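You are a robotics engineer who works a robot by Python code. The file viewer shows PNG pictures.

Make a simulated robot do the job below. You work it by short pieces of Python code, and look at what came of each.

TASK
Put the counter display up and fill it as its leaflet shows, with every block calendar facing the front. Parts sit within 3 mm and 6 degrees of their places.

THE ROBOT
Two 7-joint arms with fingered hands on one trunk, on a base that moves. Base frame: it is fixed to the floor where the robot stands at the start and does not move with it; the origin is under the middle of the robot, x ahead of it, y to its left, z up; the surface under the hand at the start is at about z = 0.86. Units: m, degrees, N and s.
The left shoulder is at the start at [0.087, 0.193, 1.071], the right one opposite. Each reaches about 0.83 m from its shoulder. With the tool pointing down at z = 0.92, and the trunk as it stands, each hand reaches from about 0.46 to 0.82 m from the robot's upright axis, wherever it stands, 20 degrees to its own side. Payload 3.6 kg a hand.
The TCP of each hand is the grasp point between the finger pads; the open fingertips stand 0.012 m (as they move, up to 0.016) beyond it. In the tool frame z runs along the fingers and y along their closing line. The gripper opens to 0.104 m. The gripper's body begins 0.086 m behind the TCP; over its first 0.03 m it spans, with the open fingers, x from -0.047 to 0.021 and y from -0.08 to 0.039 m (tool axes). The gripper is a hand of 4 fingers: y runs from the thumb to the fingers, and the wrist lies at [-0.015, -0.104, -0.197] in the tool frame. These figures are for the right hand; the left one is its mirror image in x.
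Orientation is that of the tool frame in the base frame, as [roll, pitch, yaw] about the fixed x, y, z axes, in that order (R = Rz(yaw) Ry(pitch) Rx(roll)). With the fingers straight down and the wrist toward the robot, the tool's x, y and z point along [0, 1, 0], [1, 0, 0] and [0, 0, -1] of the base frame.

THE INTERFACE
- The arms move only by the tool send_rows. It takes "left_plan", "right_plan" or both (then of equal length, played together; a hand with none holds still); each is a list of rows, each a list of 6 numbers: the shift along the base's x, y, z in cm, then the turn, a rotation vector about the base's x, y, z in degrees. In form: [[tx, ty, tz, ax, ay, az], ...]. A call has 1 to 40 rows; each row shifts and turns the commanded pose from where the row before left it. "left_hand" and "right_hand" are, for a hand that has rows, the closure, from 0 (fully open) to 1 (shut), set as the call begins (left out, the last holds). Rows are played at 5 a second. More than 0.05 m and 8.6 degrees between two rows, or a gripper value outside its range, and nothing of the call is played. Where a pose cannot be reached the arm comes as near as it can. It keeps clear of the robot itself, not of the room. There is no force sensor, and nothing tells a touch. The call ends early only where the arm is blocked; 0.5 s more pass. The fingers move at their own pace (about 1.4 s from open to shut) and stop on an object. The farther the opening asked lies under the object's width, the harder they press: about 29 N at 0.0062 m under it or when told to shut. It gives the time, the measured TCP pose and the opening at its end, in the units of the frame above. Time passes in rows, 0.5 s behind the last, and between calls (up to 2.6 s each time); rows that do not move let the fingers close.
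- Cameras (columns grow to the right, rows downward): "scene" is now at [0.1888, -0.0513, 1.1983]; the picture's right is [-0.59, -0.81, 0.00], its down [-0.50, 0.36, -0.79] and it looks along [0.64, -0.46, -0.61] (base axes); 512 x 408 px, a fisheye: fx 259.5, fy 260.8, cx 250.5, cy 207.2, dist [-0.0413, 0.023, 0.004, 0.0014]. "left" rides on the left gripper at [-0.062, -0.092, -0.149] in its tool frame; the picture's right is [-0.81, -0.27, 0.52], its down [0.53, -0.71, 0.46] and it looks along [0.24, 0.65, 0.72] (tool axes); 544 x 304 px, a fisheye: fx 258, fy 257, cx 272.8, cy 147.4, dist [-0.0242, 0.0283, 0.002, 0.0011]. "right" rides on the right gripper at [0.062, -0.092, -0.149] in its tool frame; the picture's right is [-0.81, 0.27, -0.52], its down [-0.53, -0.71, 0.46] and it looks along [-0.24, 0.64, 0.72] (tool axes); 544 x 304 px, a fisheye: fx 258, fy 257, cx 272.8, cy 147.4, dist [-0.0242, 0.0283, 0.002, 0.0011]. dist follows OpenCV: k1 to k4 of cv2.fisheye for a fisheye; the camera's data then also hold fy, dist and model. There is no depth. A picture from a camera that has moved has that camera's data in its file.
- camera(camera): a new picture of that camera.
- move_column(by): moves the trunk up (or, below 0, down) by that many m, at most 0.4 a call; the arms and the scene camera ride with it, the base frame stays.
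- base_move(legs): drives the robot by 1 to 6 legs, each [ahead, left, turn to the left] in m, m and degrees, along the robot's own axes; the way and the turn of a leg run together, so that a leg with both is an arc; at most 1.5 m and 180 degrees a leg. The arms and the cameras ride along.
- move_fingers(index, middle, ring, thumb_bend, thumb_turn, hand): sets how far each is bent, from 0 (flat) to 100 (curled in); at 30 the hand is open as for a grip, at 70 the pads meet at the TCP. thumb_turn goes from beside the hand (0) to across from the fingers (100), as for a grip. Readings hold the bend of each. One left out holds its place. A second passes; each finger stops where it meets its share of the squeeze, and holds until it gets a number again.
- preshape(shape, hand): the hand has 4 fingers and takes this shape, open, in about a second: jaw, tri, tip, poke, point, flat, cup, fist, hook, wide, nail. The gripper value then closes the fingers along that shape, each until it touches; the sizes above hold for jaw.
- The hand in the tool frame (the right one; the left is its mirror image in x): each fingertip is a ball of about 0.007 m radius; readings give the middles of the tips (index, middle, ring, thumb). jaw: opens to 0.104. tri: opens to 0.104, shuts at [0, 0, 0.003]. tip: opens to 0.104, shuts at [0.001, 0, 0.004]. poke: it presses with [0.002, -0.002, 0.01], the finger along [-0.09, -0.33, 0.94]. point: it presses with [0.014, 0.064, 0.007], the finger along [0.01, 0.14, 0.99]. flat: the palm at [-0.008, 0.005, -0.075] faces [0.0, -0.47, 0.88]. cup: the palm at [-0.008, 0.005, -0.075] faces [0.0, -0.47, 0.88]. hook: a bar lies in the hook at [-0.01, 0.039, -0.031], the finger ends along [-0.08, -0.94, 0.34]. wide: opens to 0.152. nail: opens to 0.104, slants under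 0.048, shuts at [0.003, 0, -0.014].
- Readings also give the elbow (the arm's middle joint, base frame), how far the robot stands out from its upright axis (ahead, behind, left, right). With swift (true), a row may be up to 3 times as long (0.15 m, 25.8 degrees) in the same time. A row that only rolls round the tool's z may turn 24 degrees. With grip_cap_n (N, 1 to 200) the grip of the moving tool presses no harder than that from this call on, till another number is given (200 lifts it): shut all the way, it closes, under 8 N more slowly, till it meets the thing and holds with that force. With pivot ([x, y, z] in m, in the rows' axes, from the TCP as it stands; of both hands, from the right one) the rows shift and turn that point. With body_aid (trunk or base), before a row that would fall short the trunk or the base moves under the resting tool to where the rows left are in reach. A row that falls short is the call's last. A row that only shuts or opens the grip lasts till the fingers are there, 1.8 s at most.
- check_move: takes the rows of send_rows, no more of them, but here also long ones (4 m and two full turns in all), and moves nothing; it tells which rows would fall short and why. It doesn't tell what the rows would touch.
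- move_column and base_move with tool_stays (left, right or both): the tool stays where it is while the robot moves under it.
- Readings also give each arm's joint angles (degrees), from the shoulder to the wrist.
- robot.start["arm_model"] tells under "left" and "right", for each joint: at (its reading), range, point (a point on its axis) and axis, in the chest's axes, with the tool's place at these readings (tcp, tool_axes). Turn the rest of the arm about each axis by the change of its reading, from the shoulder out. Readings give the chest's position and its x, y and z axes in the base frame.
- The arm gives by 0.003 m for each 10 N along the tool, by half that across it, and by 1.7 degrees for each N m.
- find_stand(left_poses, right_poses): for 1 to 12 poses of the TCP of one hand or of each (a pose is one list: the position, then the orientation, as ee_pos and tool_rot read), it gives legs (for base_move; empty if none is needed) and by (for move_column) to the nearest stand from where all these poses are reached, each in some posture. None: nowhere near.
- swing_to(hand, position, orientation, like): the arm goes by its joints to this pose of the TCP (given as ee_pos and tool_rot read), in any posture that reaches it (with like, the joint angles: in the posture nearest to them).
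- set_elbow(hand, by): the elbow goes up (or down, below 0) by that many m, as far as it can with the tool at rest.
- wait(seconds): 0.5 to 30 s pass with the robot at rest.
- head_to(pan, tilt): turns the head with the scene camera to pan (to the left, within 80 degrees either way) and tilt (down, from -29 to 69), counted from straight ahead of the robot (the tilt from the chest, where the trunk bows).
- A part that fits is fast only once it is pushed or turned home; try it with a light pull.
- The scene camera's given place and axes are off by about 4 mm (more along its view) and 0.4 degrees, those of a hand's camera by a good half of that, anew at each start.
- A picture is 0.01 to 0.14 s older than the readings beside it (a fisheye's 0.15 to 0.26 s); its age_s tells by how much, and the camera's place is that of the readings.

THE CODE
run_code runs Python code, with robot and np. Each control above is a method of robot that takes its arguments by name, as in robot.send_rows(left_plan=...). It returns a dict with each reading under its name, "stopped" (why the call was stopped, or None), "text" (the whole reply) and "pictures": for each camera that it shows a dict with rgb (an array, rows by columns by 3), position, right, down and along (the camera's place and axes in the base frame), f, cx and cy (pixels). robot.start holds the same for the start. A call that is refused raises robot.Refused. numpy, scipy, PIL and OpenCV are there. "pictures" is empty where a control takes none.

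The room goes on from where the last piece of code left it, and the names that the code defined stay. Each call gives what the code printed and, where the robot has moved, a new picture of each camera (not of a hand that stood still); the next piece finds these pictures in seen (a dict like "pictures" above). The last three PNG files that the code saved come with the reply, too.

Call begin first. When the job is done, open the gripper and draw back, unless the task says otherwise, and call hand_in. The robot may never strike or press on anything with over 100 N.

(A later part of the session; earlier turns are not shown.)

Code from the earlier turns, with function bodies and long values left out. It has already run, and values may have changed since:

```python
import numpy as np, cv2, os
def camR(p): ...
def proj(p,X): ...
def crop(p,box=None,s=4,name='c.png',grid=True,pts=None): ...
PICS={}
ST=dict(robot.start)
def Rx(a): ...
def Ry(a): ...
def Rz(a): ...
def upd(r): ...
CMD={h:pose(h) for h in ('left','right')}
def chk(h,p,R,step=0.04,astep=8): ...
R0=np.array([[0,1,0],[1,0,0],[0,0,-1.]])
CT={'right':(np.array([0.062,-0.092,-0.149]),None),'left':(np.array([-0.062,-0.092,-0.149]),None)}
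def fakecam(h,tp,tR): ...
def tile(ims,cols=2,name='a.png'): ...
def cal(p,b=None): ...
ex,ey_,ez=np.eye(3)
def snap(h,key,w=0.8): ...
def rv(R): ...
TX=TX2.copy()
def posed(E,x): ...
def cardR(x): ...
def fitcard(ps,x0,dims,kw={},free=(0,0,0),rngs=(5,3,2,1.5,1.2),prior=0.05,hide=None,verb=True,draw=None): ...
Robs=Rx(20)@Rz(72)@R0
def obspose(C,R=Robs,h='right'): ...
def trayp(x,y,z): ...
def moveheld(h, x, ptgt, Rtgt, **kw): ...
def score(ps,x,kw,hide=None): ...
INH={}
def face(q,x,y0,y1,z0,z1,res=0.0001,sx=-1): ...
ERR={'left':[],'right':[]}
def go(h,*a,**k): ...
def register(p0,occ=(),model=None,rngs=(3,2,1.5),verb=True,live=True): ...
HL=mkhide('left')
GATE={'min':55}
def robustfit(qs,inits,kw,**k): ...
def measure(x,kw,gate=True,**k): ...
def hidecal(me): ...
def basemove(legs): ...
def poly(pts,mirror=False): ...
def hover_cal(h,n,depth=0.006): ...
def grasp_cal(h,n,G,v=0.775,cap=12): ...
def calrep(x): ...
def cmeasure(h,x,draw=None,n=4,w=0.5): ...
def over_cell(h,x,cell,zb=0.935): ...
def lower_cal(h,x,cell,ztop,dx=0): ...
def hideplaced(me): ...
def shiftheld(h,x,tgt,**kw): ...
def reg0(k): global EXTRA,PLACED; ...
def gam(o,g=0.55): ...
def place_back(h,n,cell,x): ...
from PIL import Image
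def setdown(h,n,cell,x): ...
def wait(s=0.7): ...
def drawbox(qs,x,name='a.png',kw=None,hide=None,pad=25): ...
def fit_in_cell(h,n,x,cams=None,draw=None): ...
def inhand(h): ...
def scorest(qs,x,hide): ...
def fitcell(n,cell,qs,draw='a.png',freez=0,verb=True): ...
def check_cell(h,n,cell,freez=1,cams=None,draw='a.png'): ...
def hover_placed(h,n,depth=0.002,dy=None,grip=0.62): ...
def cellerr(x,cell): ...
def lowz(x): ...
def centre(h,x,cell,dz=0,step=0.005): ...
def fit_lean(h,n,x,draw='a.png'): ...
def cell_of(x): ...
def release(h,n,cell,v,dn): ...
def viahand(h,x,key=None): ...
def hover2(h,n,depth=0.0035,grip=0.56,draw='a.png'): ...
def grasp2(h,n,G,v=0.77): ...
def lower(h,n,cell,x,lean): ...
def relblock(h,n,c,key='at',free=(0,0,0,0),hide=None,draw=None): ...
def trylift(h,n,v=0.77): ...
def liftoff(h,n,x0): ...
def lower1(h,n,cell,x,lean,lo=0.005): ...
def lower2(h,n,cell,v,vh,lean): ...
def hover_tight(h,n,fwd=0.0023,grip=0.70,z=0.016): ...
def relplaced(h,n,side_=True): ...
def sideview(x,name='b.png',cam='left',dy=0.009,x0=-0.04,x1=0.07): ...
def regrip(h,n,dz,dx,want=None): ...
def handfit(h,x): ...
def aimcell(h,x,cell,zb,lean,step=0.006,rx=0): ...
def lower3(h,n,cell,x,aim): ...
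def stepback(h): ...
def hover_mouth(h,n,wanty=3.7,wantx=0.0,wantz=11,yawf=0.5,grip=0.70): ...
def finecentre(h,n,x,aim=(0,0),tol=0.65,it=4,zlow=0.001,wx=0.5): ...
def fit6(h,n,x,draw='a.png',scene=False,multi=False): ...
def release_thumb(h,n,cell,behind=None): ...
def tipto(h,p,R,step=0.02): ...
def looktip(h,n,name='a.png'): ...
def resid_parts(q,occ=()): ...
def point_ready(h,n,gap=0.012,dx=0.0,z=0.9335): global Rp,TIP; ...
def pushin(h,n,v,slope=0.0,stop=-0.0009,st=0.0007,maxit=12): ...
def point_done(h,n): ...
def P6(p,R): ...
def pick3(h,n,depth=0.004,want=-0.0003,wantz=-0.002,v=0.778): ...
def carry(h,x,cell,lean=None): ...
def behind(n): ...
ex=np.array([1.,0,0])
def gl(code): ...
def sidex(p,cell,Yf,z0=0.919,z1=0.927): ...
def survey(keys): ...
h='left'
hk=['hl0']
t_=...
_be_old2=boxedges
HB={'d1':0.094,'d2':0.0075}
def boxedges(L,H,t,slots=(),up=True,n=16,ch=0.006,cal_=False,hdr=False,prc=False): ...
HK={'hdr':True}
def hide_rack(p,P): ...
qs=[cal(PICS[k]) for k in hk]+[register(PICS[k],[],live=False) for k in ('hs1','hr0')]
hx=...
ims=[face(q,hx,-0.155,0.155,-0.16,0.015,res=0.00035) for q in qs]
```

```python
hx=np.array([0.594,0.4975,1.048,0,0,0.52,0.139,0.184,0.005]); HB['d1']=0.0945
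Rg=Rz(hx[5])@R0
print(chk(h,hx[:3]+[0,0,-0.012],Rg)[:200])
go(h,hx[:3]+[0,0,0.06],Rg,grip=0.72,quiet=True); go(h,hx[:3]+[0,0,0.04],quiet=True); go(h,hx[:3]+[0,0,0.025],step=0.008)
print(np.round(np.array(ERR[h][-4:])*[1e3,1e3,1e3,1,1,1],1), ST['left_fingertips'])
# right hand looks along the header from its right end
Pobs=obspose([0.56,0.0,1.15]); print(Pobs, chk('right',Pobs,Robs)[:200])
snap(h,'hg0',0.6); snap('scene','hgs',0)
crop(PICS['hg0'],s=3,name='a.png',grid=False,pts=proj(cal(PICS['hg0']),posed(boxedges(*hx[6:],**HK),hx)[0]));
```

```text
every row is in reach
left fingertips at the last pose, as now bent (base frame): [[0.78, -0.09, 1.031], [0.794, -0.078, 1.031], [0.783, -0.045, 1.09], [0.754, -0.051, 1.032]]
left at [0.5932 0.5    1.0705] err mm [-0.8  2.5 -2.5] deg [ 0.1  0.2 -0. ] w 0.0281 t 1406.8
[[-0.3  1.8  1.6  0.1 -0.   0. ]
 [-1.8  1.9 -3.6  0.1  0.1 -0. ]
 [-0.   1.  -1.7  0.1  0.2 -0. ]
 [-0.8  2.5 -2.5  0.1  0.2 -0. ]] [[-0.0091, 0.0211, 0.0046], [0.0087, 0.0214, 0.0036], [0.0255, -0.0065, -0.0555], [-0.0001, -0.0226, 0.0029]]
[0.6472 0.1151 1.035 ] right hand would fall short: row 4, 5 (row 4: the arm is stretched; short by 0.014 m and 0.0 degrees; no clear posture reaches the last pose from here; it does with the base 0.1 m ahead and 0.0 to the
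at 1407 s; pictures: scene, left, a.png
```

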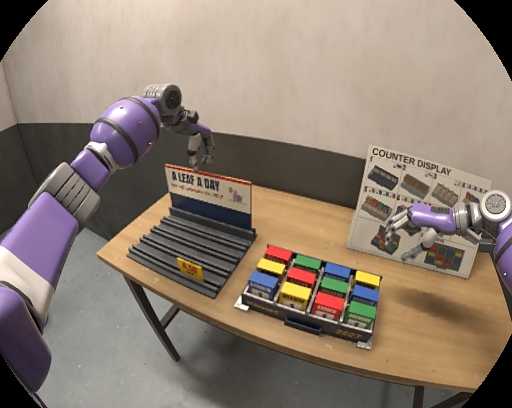

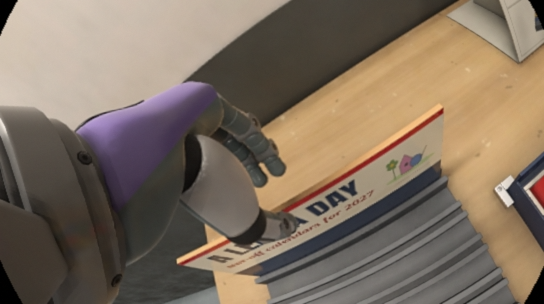

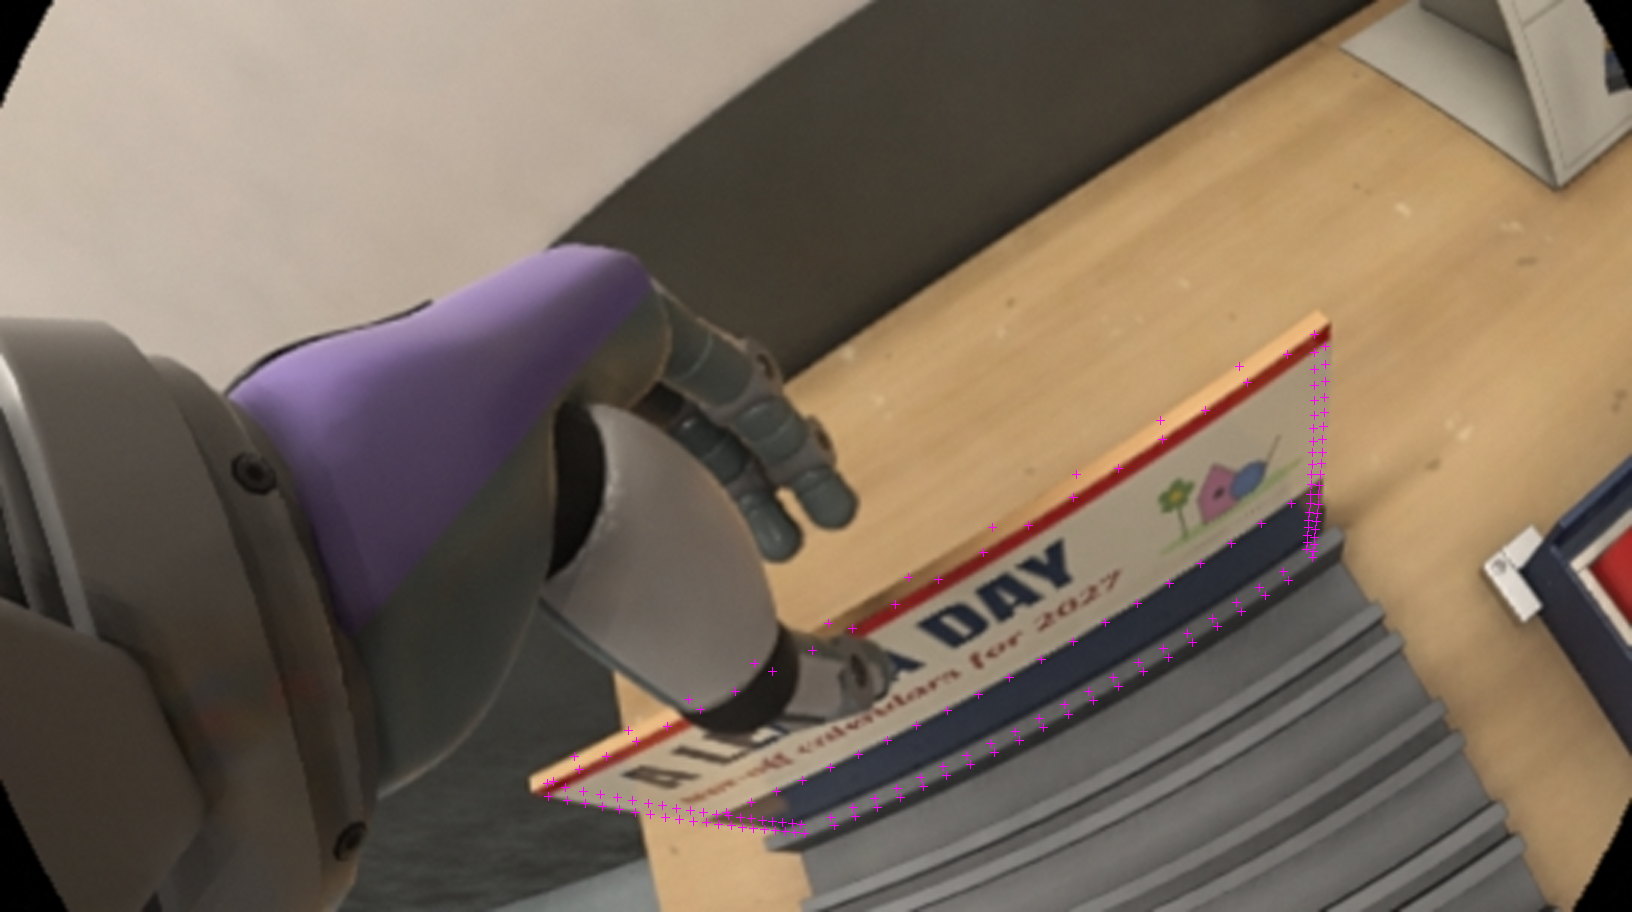

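```python
def relcard(h,key,x,kw,hide,prior=np.array([.05,.05,.05,1,.5,.05,1,1,1]),draw='a.png',rngs=(4,3,2,1.5,1.2)):
    q=cal(PICS[key]); v=fitcard([q],x,x[6:],kw,hide=hide,rngs=rngs,prior=prior,draw=draw); t,Rc=CT[h]; C=camR(q)
    print('in tool',np.round((t+Rc@(C.T@(v[:3]-q['position'])))*1000,1),np.round(rv(R0@Rc@C.T@cardR(v)),2),v[:6]); return v
v=relcard(h,'hg0',hx,HK,hide_rack)
Image.fromarray(face(cal(PICS['hg0']),v,-0.155,0.155,-0.16,0.015,res=0.0002)).save('b.png')
```

```text
70/0.15 sd [0.17 0.42 0.33] [0.17 0.07 0.08]
in tool [-2.5  0.3 18.5] [ 0.1  -0.43  0.14] [ 0.5934  0.4952  1.0501  0.1496 -0.441   0.6544]
at 1407 s; pictures: a.png, b.png
```

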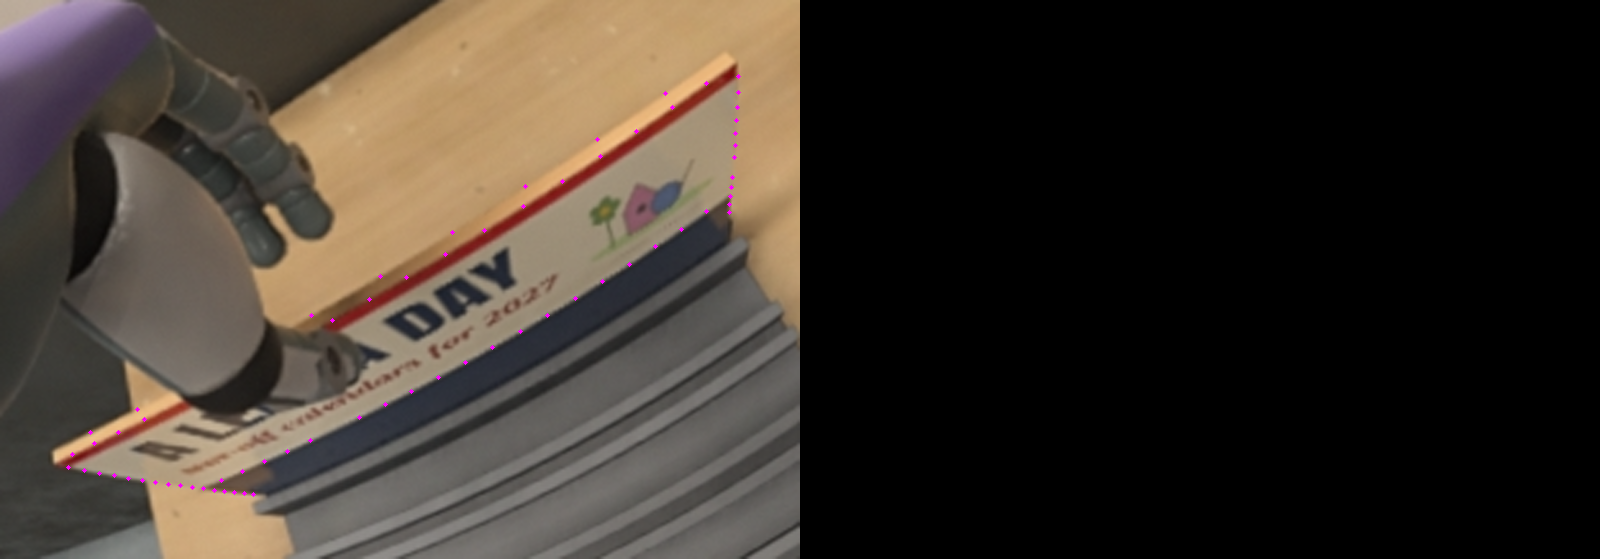

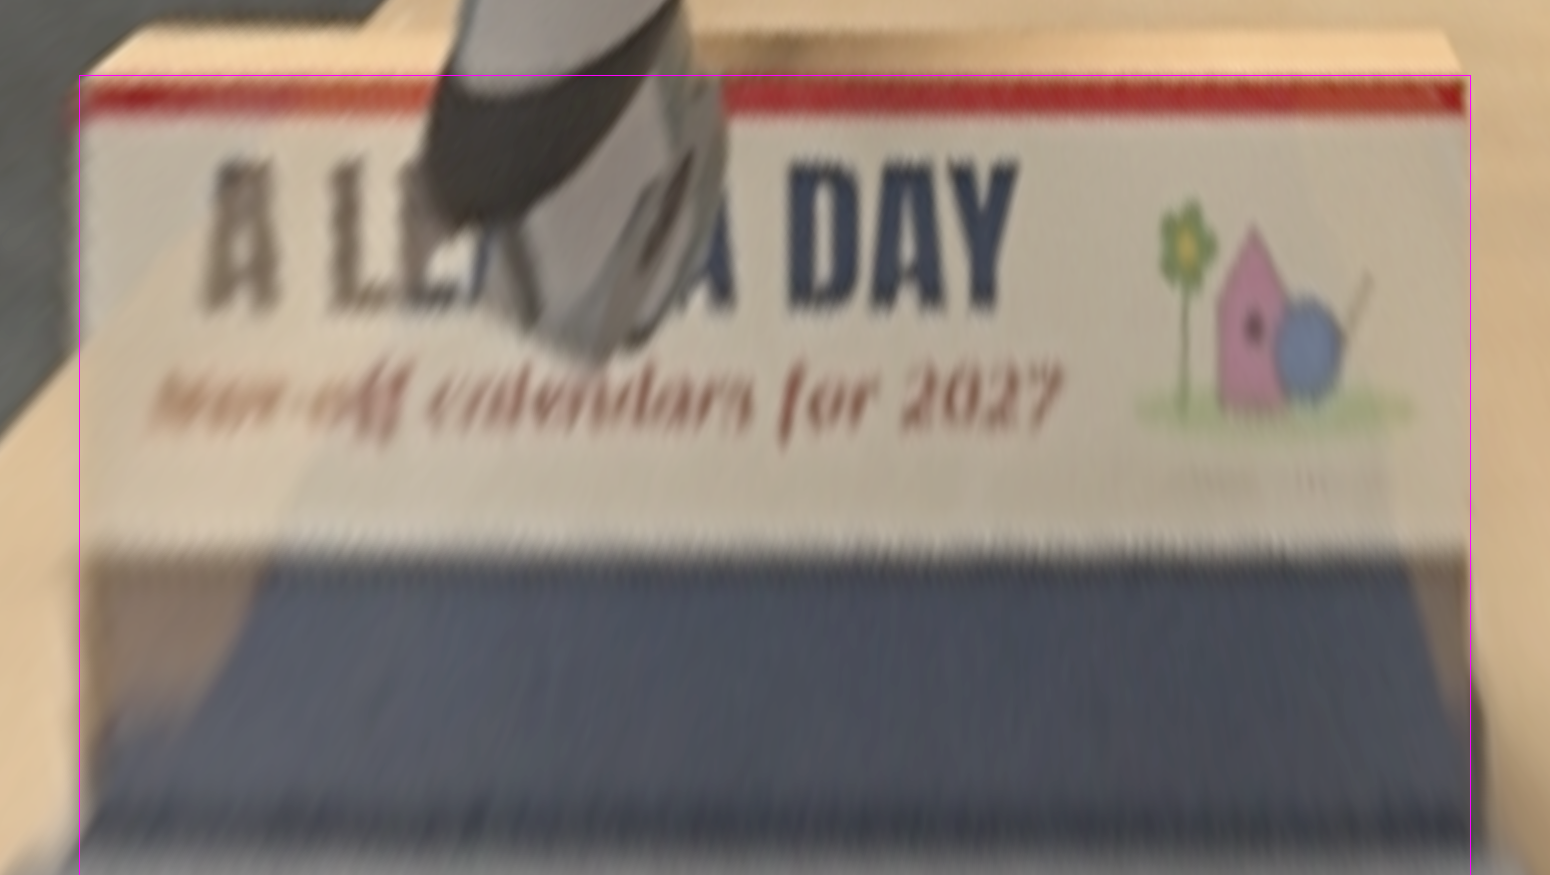

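```python
go(h,CMD[h][0]+[0.0,-0.0025,-0.015],step=0.005,quiet=True); go(h,CMD[h][0]+[0,0,-0.016],step=0.005)
snap(h,'hg1',0.6); v=relcard(h,'hg1',v,HK,hide_rack,draw='a.png')
```

```text
left at [0.5926 0.4944 1.0422] err mm [-1.4 -0.6  0.2] deg [ 0.1  0.1 -0. ] w 0.0281 t 1409.6
65/0.22 sd [0.22 0.45 0.34] [0.16 0.09 0.1 ]
in tool [  1.2   1.8 -10.3] [ 0.15 -0.47  0.22] [ 0.5932  0.4948  1.0494  0.1534 -0.5015  0.6223]
at 1410 s; pictures: scene, left, a.png
```

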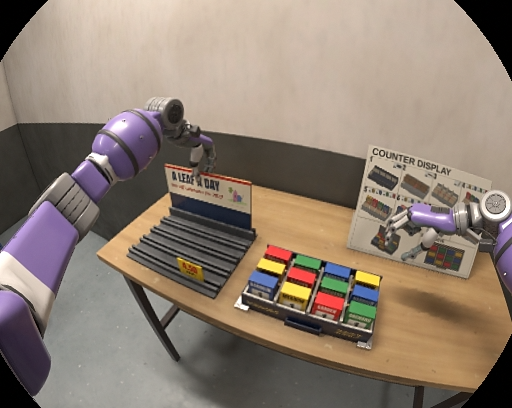

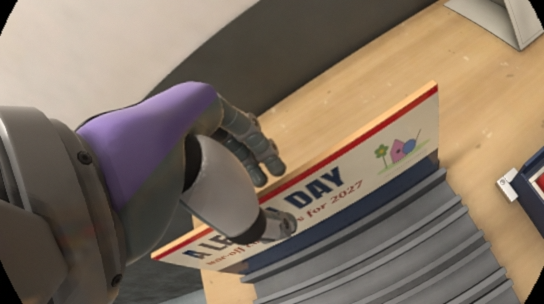

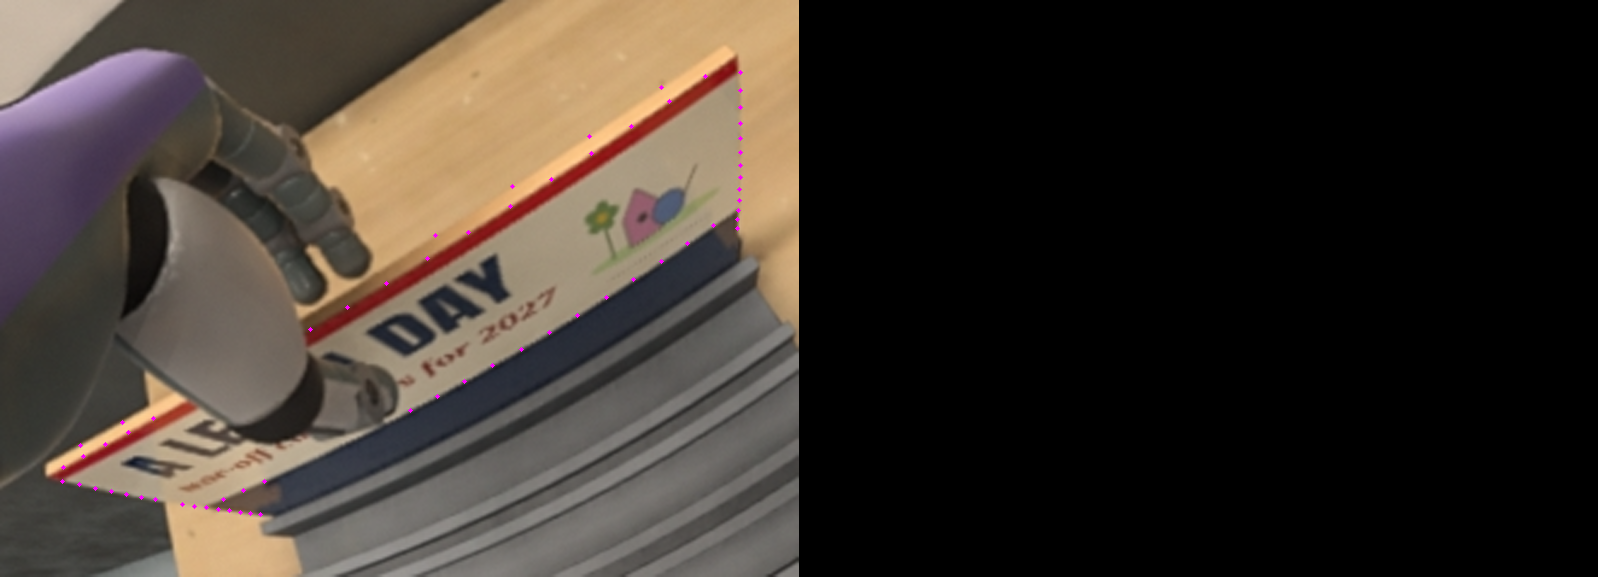

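```python
go(h,CMD[h][0]+[0.0015,0.0009,-0.002],step=0.001,quiet=True)
snap(h,'hg2',0.6); v=relcard(h,'hg2',v,HK,hide_rack,draw=None)
go(h,grip=0.9,cap=200,extra=2,quiet=True); print(ST['left_fingertips'])
go(h,grip=1.0,cap=200,extra=4,quiet=True); print(ST['left_fingertips'],ST['left_gripper_width'])
snap(h,'hg3',0.6); v=relcard(h,'hg3',v,HK,hide_rack,draw=None)
go(h,CMD[h][0]+[0,0,0.012],step=0.004); v[2]+=0.012
snap(h,'hg4',0.8); v=relcard(h,'hg4',v,HK,hide_rack,draw='a.png'); print(ST['left_fingertips'],ST['left_gripper_width'])
```

```text
67/0.22 sd [0.2  0.47 0.3 ] [0.17 0.08 0.11]
in tool [  0.3   0.3 -13.4] [ 0.02 -0.52  0.13] [ 0.5928  0.4962  1.0495  0.0932 -0.5395  0.6341]
[[-0.0079, 0.011, 0.0039], [0.0089, 0.011, 0.0028], [0.0246, -0.0051, -0.0628], [0.0009, -0.0085, 0.0021]]
[[-0.006, 0.0091, 0.0036], [0.0139, 0.0087, 0.0027], [0.0249, -0.0046, -0.0651], [0.0011, -0.0057, 0.0008]] 0.0074
67/0.23 sd [0.22 0.52 0.33] [0.17 0.1  0.11]
in tool [  1.2   1.2 -13.7] [ 0.21 -0.09  0.7 ] [ 0.5938  0.4976  1.0491  0.2804 -0.1778  1.121 ]
left at [0.5944 0.4967 1.0517] err mm [-1.1  0.8 -0.3] deg [ 0.  -0.2 -0. ] w 0.0066 t 1416.6
68/0.24 sd [0.2  0.47 0.33] [0.17 0.09 0.11]
in tool [  1.3   1.5 -13.5] [0.94 0.37 0.32] [0.5948 0.497  1.0608 0.8857 0.3616 0.8756]
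[[-0.0058, 0.009, 0.003], [0.0099, 0.0089, 0.0031], [0.0249, -0.0046, -0.0651], [0.0011, -0.0063, 0.0015]] 0.0066
at 1417 s; pictures: scene, left, a.png
```

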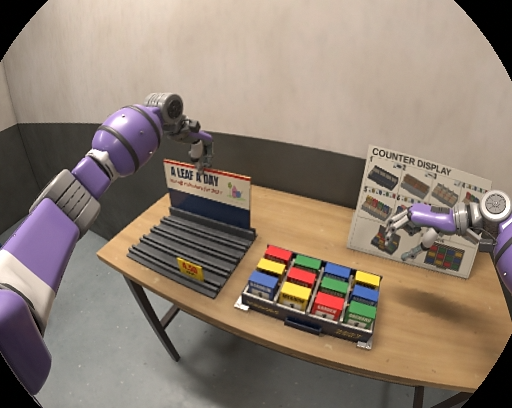

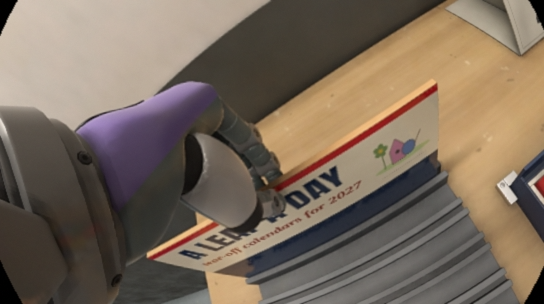

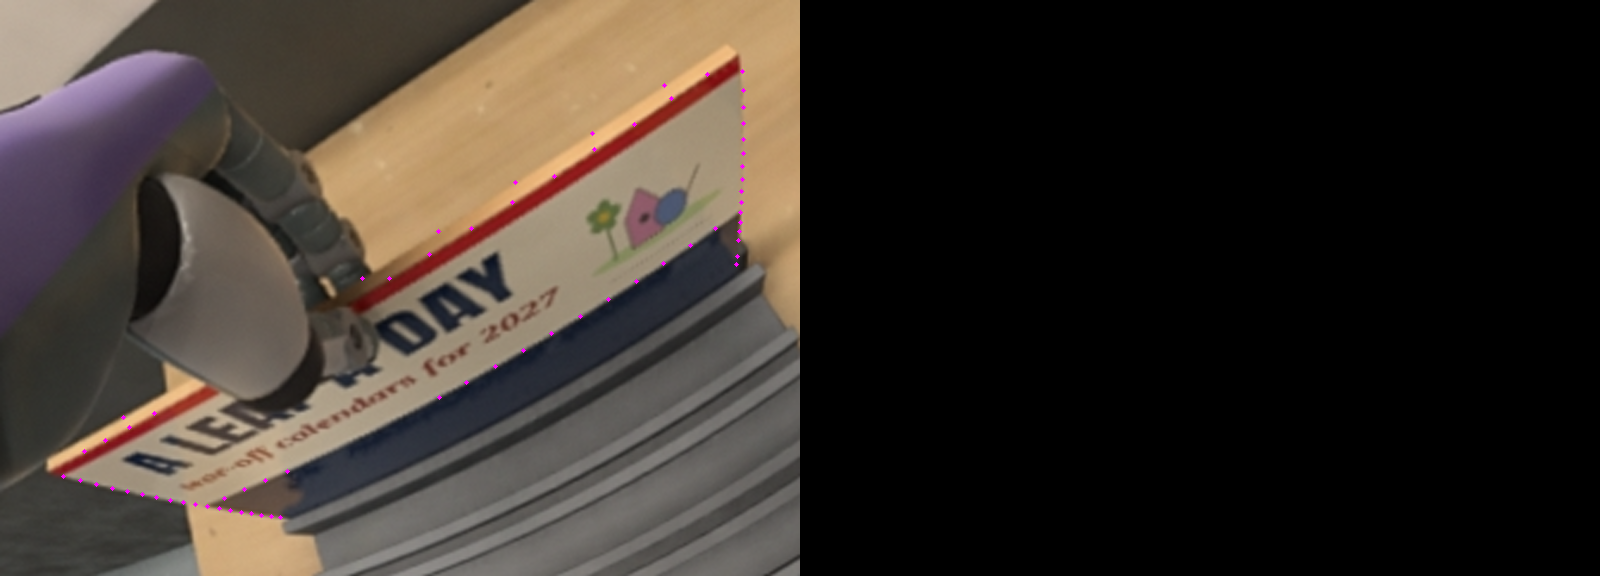

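```python
go(h,CMD[h][0]+[0,0,0.035],step=0.005,quiet=True); v[2]+=0.035
def hide_none(p,P): return P[:,2]<0.902
for i in range(3):
    snap(h,'hg5',1.5); v=relcard(h,'hg5',v,HK,hide_none,draw='a.png' if i==2 else None,prior=0.05); print(ST['left_fingertips'],ST['left_gripper_width'])
```

```text
78/0.64 sd [0.38 0.54 0.58] [0.16 0.1  0.11]
in tool [  8.4  -2.6 -12.1] [-1.86  0.21 -0.45] [ 0.5912  0.5045  1.0952 -1.8611  0.2001 -0.0091]
[[-0.0058, 0.009, 0.003], [0.0099, 0.0089, 0.0031], [0.0249, -0.0046, -0.0651], [0.0011, -0.0063, 0.0015]] 0.0066
80/0.55 sd [0.29 0.45 0.45] [0.15 0.09 0.1 ]
in tool [  6.9  -1.8 -11.2] [-1.62  0.43 -0.03] [ 0.5921  0.503   1.0942 -1.6114  0.4335  0.4124]
[[-0.0058, 0.009, 0.003], [0.0099, 0.0089, 0.0031], [0.0249, -0.0046, -0.0651], [0.0011, -0.0063, 0.0015]] 0.0066
75/0.51 sd [0.32 0.5  0.49] [0.14 0.09 0.1 ]
in tool [ 5.8 -0.7 -9. ] [-0.51  2.5   0.33] [ 0.5931  0.5019  1.0921 -0.5026  2.4996  0.7705]
[[-0.0058, 0.009, 0.003], [0.0099, 0.0089, 0.0031], [0.0249, -0.0046, -0.0651], [0.0011, -0.0063, 0.0015]] 0.0066
at 1424 s; pictures: scene, left, a.png
```

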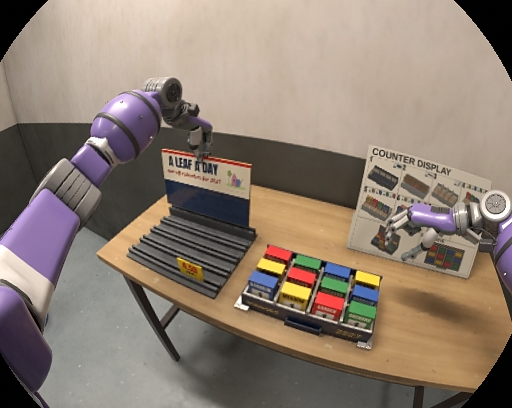

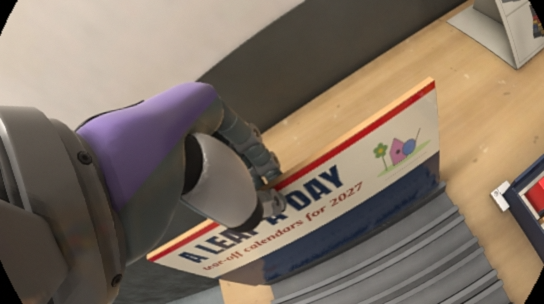

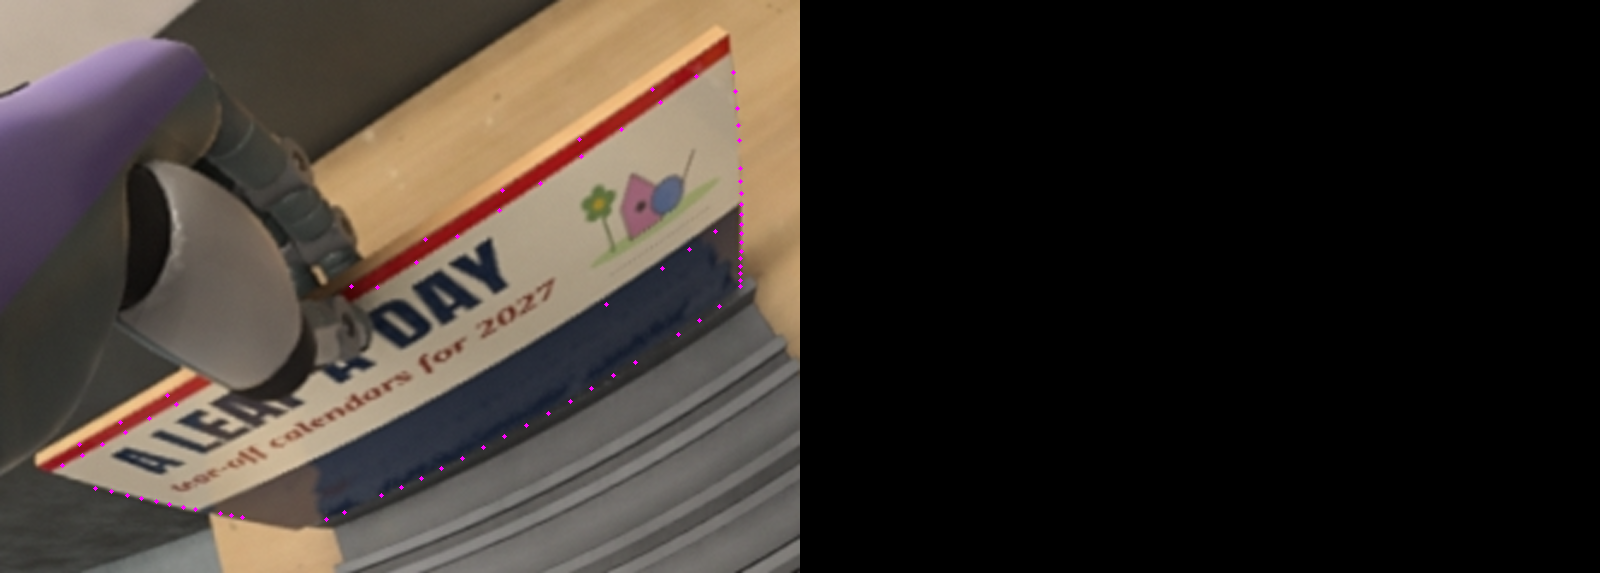

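```python
q=cal(PICS['hg4']); v4=fitcard([q],np.r_[0.5948,0.497,1.0608,0.8857,0.3616,0.8756,hx[6:]],hx[6:],HK,hide=hide_rack,rngs=(2,1.5),verb=False)
C=camR(q); INH[h]=(C.T@(v4[:3]-q['position']),C.T@cardR(v4))
def hide_hdr(p,P):
    return HL(p,P)|(P[:,2]<0.902)
GATE['min']=40
x=v4.copy(); x[2]+=0.035
x=measure(x,HK,cams=('left','scene','right'),hide=hide_hdr,n=10,draw='a.png'); print(inhand(h))
```

```text
[l 15 0.10 0.5] [s 119 0.26 0.4] [r 111 0.20 1.3] 92/0.32 104/0.69 81/0.39 sd [0.1  0.17 0.14] [0.07 0.05 0.04]
score 151 bottom [137.3 224.2 910.2] [131.8 502.1 915.1] top [ 148.7  221.2 1093.9] [ 143.3  499.1 1098.7] ang [1.   3.55 1.15] dims [139. 184.   5.]
(array([  1.7,   2.2, -13.3]), array([0.96, 3.53, 1.34]))
at 1424 s; pictures: scene, a.png
```

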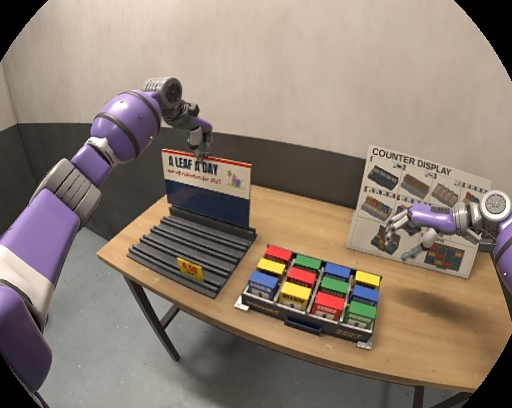

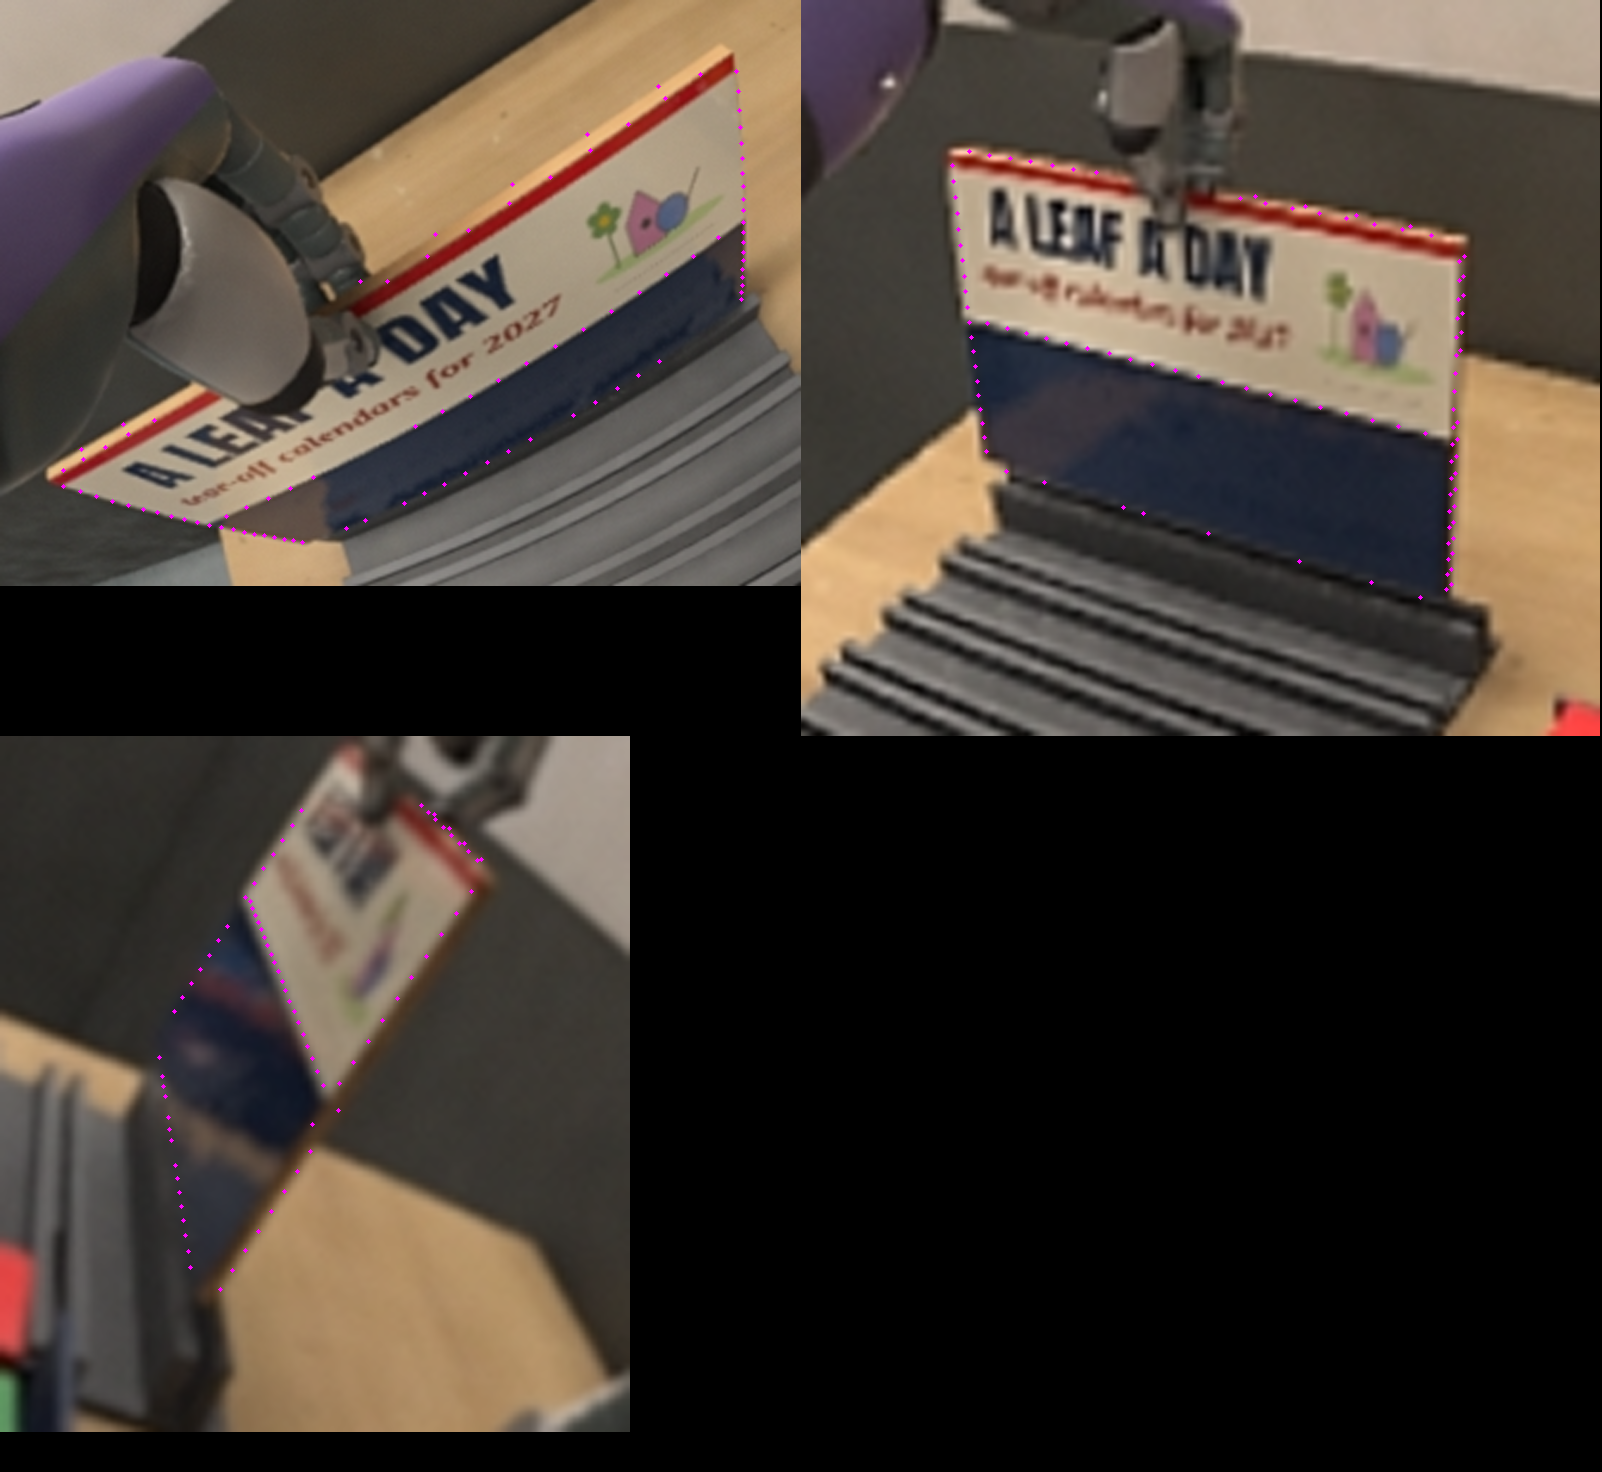

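```python
Pobs=obspose([0.527,-0.21,1.10]); t_=chk('right',Pobs,Robs); print(Pobs,t_[:200]); assert t_.startswith('every')
go('right',Pobs,Robs)
x=shiftheld(h,x,x[:3]+[0,0,0.03],step=0.01)
x=moveheld(h,x,np.r_[0.575,0.47,0.965+x[7]],Rz(TX[2]),step=0.012,astep=1.5,quiet=True)
upd(robot.head_to(pan=10,tilt=33))
x=measure(x,HK,cams=('left','scene','right'),hide=hide_hdr,n=6,draw='a.png'); print(inhand(h))
```

```text
[ 0.6142 -0.0949  0.985 ] right hand would fall short: row 3 (row 3: the arm is stretched; short by 0.021 m and 0.0 degrees; the last pose is in reach with the trunk moved by -0.05 m; with body_aid the robot looks for a place 
Traceback (most recent call last):
  File "code259", line 1, in <module>
    Pobs=obspose([0.527,-0.21,1.10]); t_=chk('right',Pobs,Robs); print(Pobs,t_[:200]); assert t_.startswith('every')
                                                                                              ~~~~~~~~~~~~~^^^^^^^^^
AssertionError
at 1424 s; pictures: scene
```

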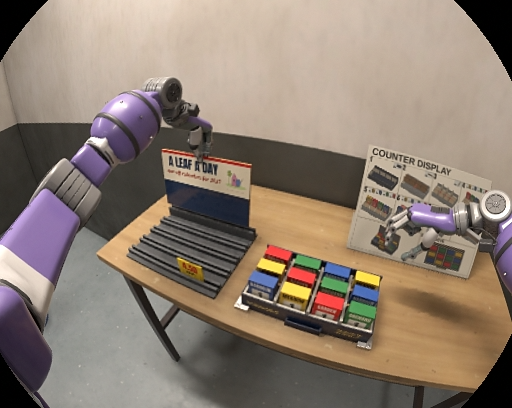

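```python
print(rv(Robs@R0.T), np.round(Robs@np.linalg.inv(Rz(72)@R0),2))
for Cc in ([0.527,-0.19,1.10],[0.527,-0.16,1.12]):
  for yaw in (35,45,55):
    for pit in (20,30):
        R_=Rz(yaw)@Ry(-pit)@R0; P_=obspose(Cc,R_); t_=chk('right',P_,R_)
        fc=fakecam('right',P_,R_); u=proj(fc,np.array([trayp(0.071,-0.14,0.87),trayp(0.071,-0.14,0.93),trayp(0.071,-0.14,1.12),trayp(0.071,0.14,0.93),trayp(-0.06,-0.14,0.9)]))
        print(Cc,yaw,pit,P_,t_[:12],np.round(u).astype(int).tolist())
```

```text
[ 17.2863 -12.5592  71.2269] [[ 1.   -0.    0.  ]
 [-0.    0.94 -0.34]
 [-0.    0.34  0.94]]
[0.527, -0.19, 1.1] 35 20 [ 0.6748 -0.1618  0.993 ] every row is [[12, 166], [8, 120], [62, -154], [14, -3], [-146, 167]]
[0.527, -0.19, 1.1] 35 30 [ 0.6883 -0.1523  1.0185] every row is [[-16, 202], [-19, 153], [51, -119], [-7, 27], [-198, 193]]
[0.527, -0.19, 1.1] 45 20 [ 0.6677 -0.1365  0.993 ] every row is [[42, 164], [43, 119], [118, -127], [62, 5], [-97, 142]]
[0.527, -0.19, 1.1] 45 30 [ 0.6793 -0.1249  1.0185] every row is [[17, 200], [18, 154], [101, -91], [40, 38], [-137, 169]]
[0.527, -0.19, 1.1] 55 20 [ 0.6563 -0.1129  0.993 ] every row is [[72, 165], [77, 123], [166, -102], [105, 16], [-53, 126]]
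[0.527, -0.19, 1.1] 55 30 [ 0.6657 -0.0994  1.0185] every row is [[47, 203], [53, 160], [145, -65], [82, 52], [-85, 155]]
[0.527, -0.16, 1.12] 35 20 [ 0.6748 -0.1318  1.013 ] every row is [[19, 203], [12, 164], [47, -118], [11, 17], [-140, 217]]
[0.527, -0.16, 1.12] 35 30 [ 0.6883 -0.1223  1.0385] every row is [[-9, 241], [-16, 199], [32, -85], [-12, 46], [-196, 250]]
[0.527, -0.16, 1.12] 45 20 [ 0.6677 -0.1065  1.013 ] every row is [[44, 200], [42, 161], [101, -96], [57, 23], [-99, 187]]
[0.527, -0.16, 1.12] 45 30 [ 0.6793 -0.0949  1.0385] every row is [[18, 238], [16, 198], [83, -61], [34, 56], [-144, 219]]
[0.527, -0.16, 1.12] 55 20 [ 0.6563 -0.0829  1.013 ] every row is [[69, 200], [72, 163], [149, -75], [99, 33], [-61, 166]]
[0.527, -0.16, 1.12] 55 30 [ 0.6657 -0.0694  1.0385] every row is [[45, 239], [47, 201], [127, -39], [76, 68], [-97, 198]]
at 1424 s; pictures: scene
```

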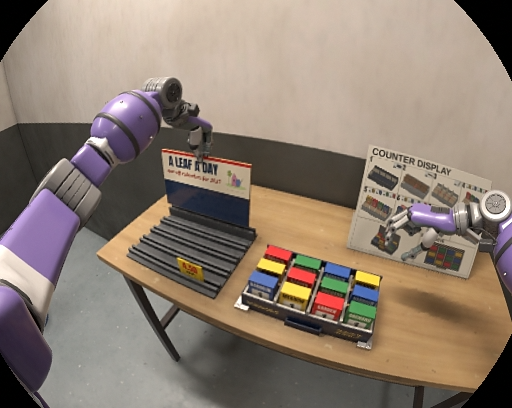

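```python
for Cc in ([0.527,-0.17,1.13],):
  for yaw in (55,62,70):
    for rol,pit in ((20,0),(20,15),(10,20),(30,15),(20,25)):
        R_=Rz(yaw)@Rx(rol)@Ry(-pit)@R0; P_=obspose(Cc,R_); t_=chk('right',P_,R_)
        fc=fakecam('right',P_,R_); u=proj(fc,np.array([trayp(0.071,-0.14,0.87),trayp(0.071,-0.14,0.93),trayp(0.071,-0.14,1.05),trayp(0.071,0.14,0.93),trayp(-0.06,-0.14,0.9)]))
        print(yaw,rol,pit,P_,t_[:12],np.round(u).astype(int).tolist())
```

```text
55 20 0 [ 0.5862 -0.0986  0.9703] right hand w [[181, 172], [176, 139], [169, 27], [169, 20], [69, 173]]
55 20 15 [ 0.6144 -0.0756  0.9975] every row is [[148, 230], [142, 198], [132, 83], [132, 76], [31, 230]]
55 10 20 [ 0.6403 -0.0817  1.014 ] every row is [[102, 226], [99, 192], [106, 74], [107, 66], [-20, 210]]
55 30 15 [ 0.5953 -0.0623  0.9965] right hand w [[185, 250], [175, 218], [150, 108], [149, 101], [70, 262]]
55 20 25 [ 0.6318 -0.065   1.02  ] every row is [[127, 271], [119, 237], [108, 120], [107, 113], [4, 270]]
62 20 0 [ 0.577  -0.0919  0.9703] right hand w [[198, 170], [196, 138], [198, 26], [198, 19], [86, 159]]
62 20 15 [ 0.6022 -0.0657  0.9975] right hand w [[165, 229], [162, 196], [161, 82], [161, 75], [50, 217]]
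62 10 20 [ 0.6287 -0.0686  1.014 ] every row is [[119, 226], [120, 193], [134, 78], [135, 70], [2, 199]]
62 30 15 [ 0.5817 -0.0547  0.9965] right hand w [[202, 246], [195, 214], [178, 103], [177, 96], [87, 247]]
62 20 25 [ 0.6182 -0.053   1.02  ] right hand w [[144, 269], [140, 235], [136, 120], [136, 113], [24, 256]]
70 20 0 [ 0.5657 -0.0857  0.9703] right hand w [[217, 170], [219, 138], [232, 28], [232, 21], [108, 147]]
70 20 15 [ 0.587  -0.0562  0.9975] right hand w [[184, 228], [185, 196], [193, 84], [193, 77], [72, 204]]
70 10 20 [ 0.6136 -0.0554  1.014 ] right hand w [[139, 229], [142, 196], [166, 84], [167, 77], [27, 189]]
70 30 15 [ 0.5651 -0.0483  0.9965] right hand w [[221, 243], [218, 211], [210, 101], [210, 94], [107, 233]]
70 20 25 [ 0.601  -0.0415  1.02  ] right hand w [[164, 268], [163, 235], [168, 122], [169, 115], [47, 244]]
at 1424 s; pictures: scene
```

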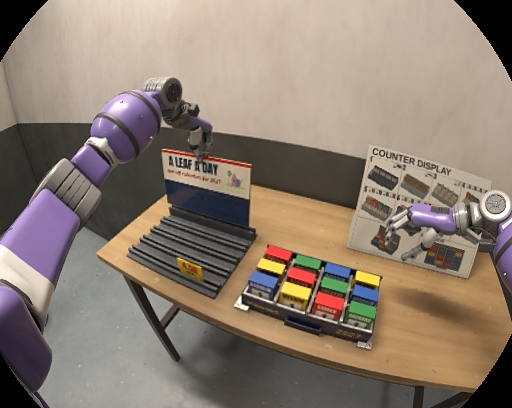

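```python
Rob2=Rz(55)@Rx(20)@Ry(-15)@R0; Pobs=obspose([0.527,-0.17,1.13],Rob2)
go('right',Pobs,Rob2,grip=0.85)
x=shiftheld(h,x,x[:3]+[0,0,0.03],step=0.01)
x=moveheld(h,x,np.r_[0.575,0.47,0.965+x[7]],Rz(TX[2]),step=0.012,astep=1.5,quiet=True)
upd(robot.head_to(pan=10,tilt=33))
x=measure(x,HK,cams=('left','scene','right'),hide=hide_hdr,n=6,draw='a.png'); print(inhand(h))
```

```text
right at [ 0.61   -0.0738  1.0003] err mm [-4.4  1.8  2.8] deg [0.2 0.2 0.4] w 0.0139 t 1425.9
[l 52 0.16 0.9] [s 120 0.28 0.6] [r 111 0.17 1.5] 96/0.31 122/0.49 30/0.50 sd [0.15 0.21 0.18] [0.07 0.05 0.05]
score 133 bottom [129.6 192.5 967.3] [107.1 469.6 967.2] top [ 134.8  193.  1151.2] [ 112.3  470.  1151.2] ang [-0.    1.63  4.65] dims [139. 184.   5.]
(array([  0.8,   1.6, -15.1]), array([1.12, 5.  , 5.92]))
at 1430 s; pictures: scene, right, left, a.png
```

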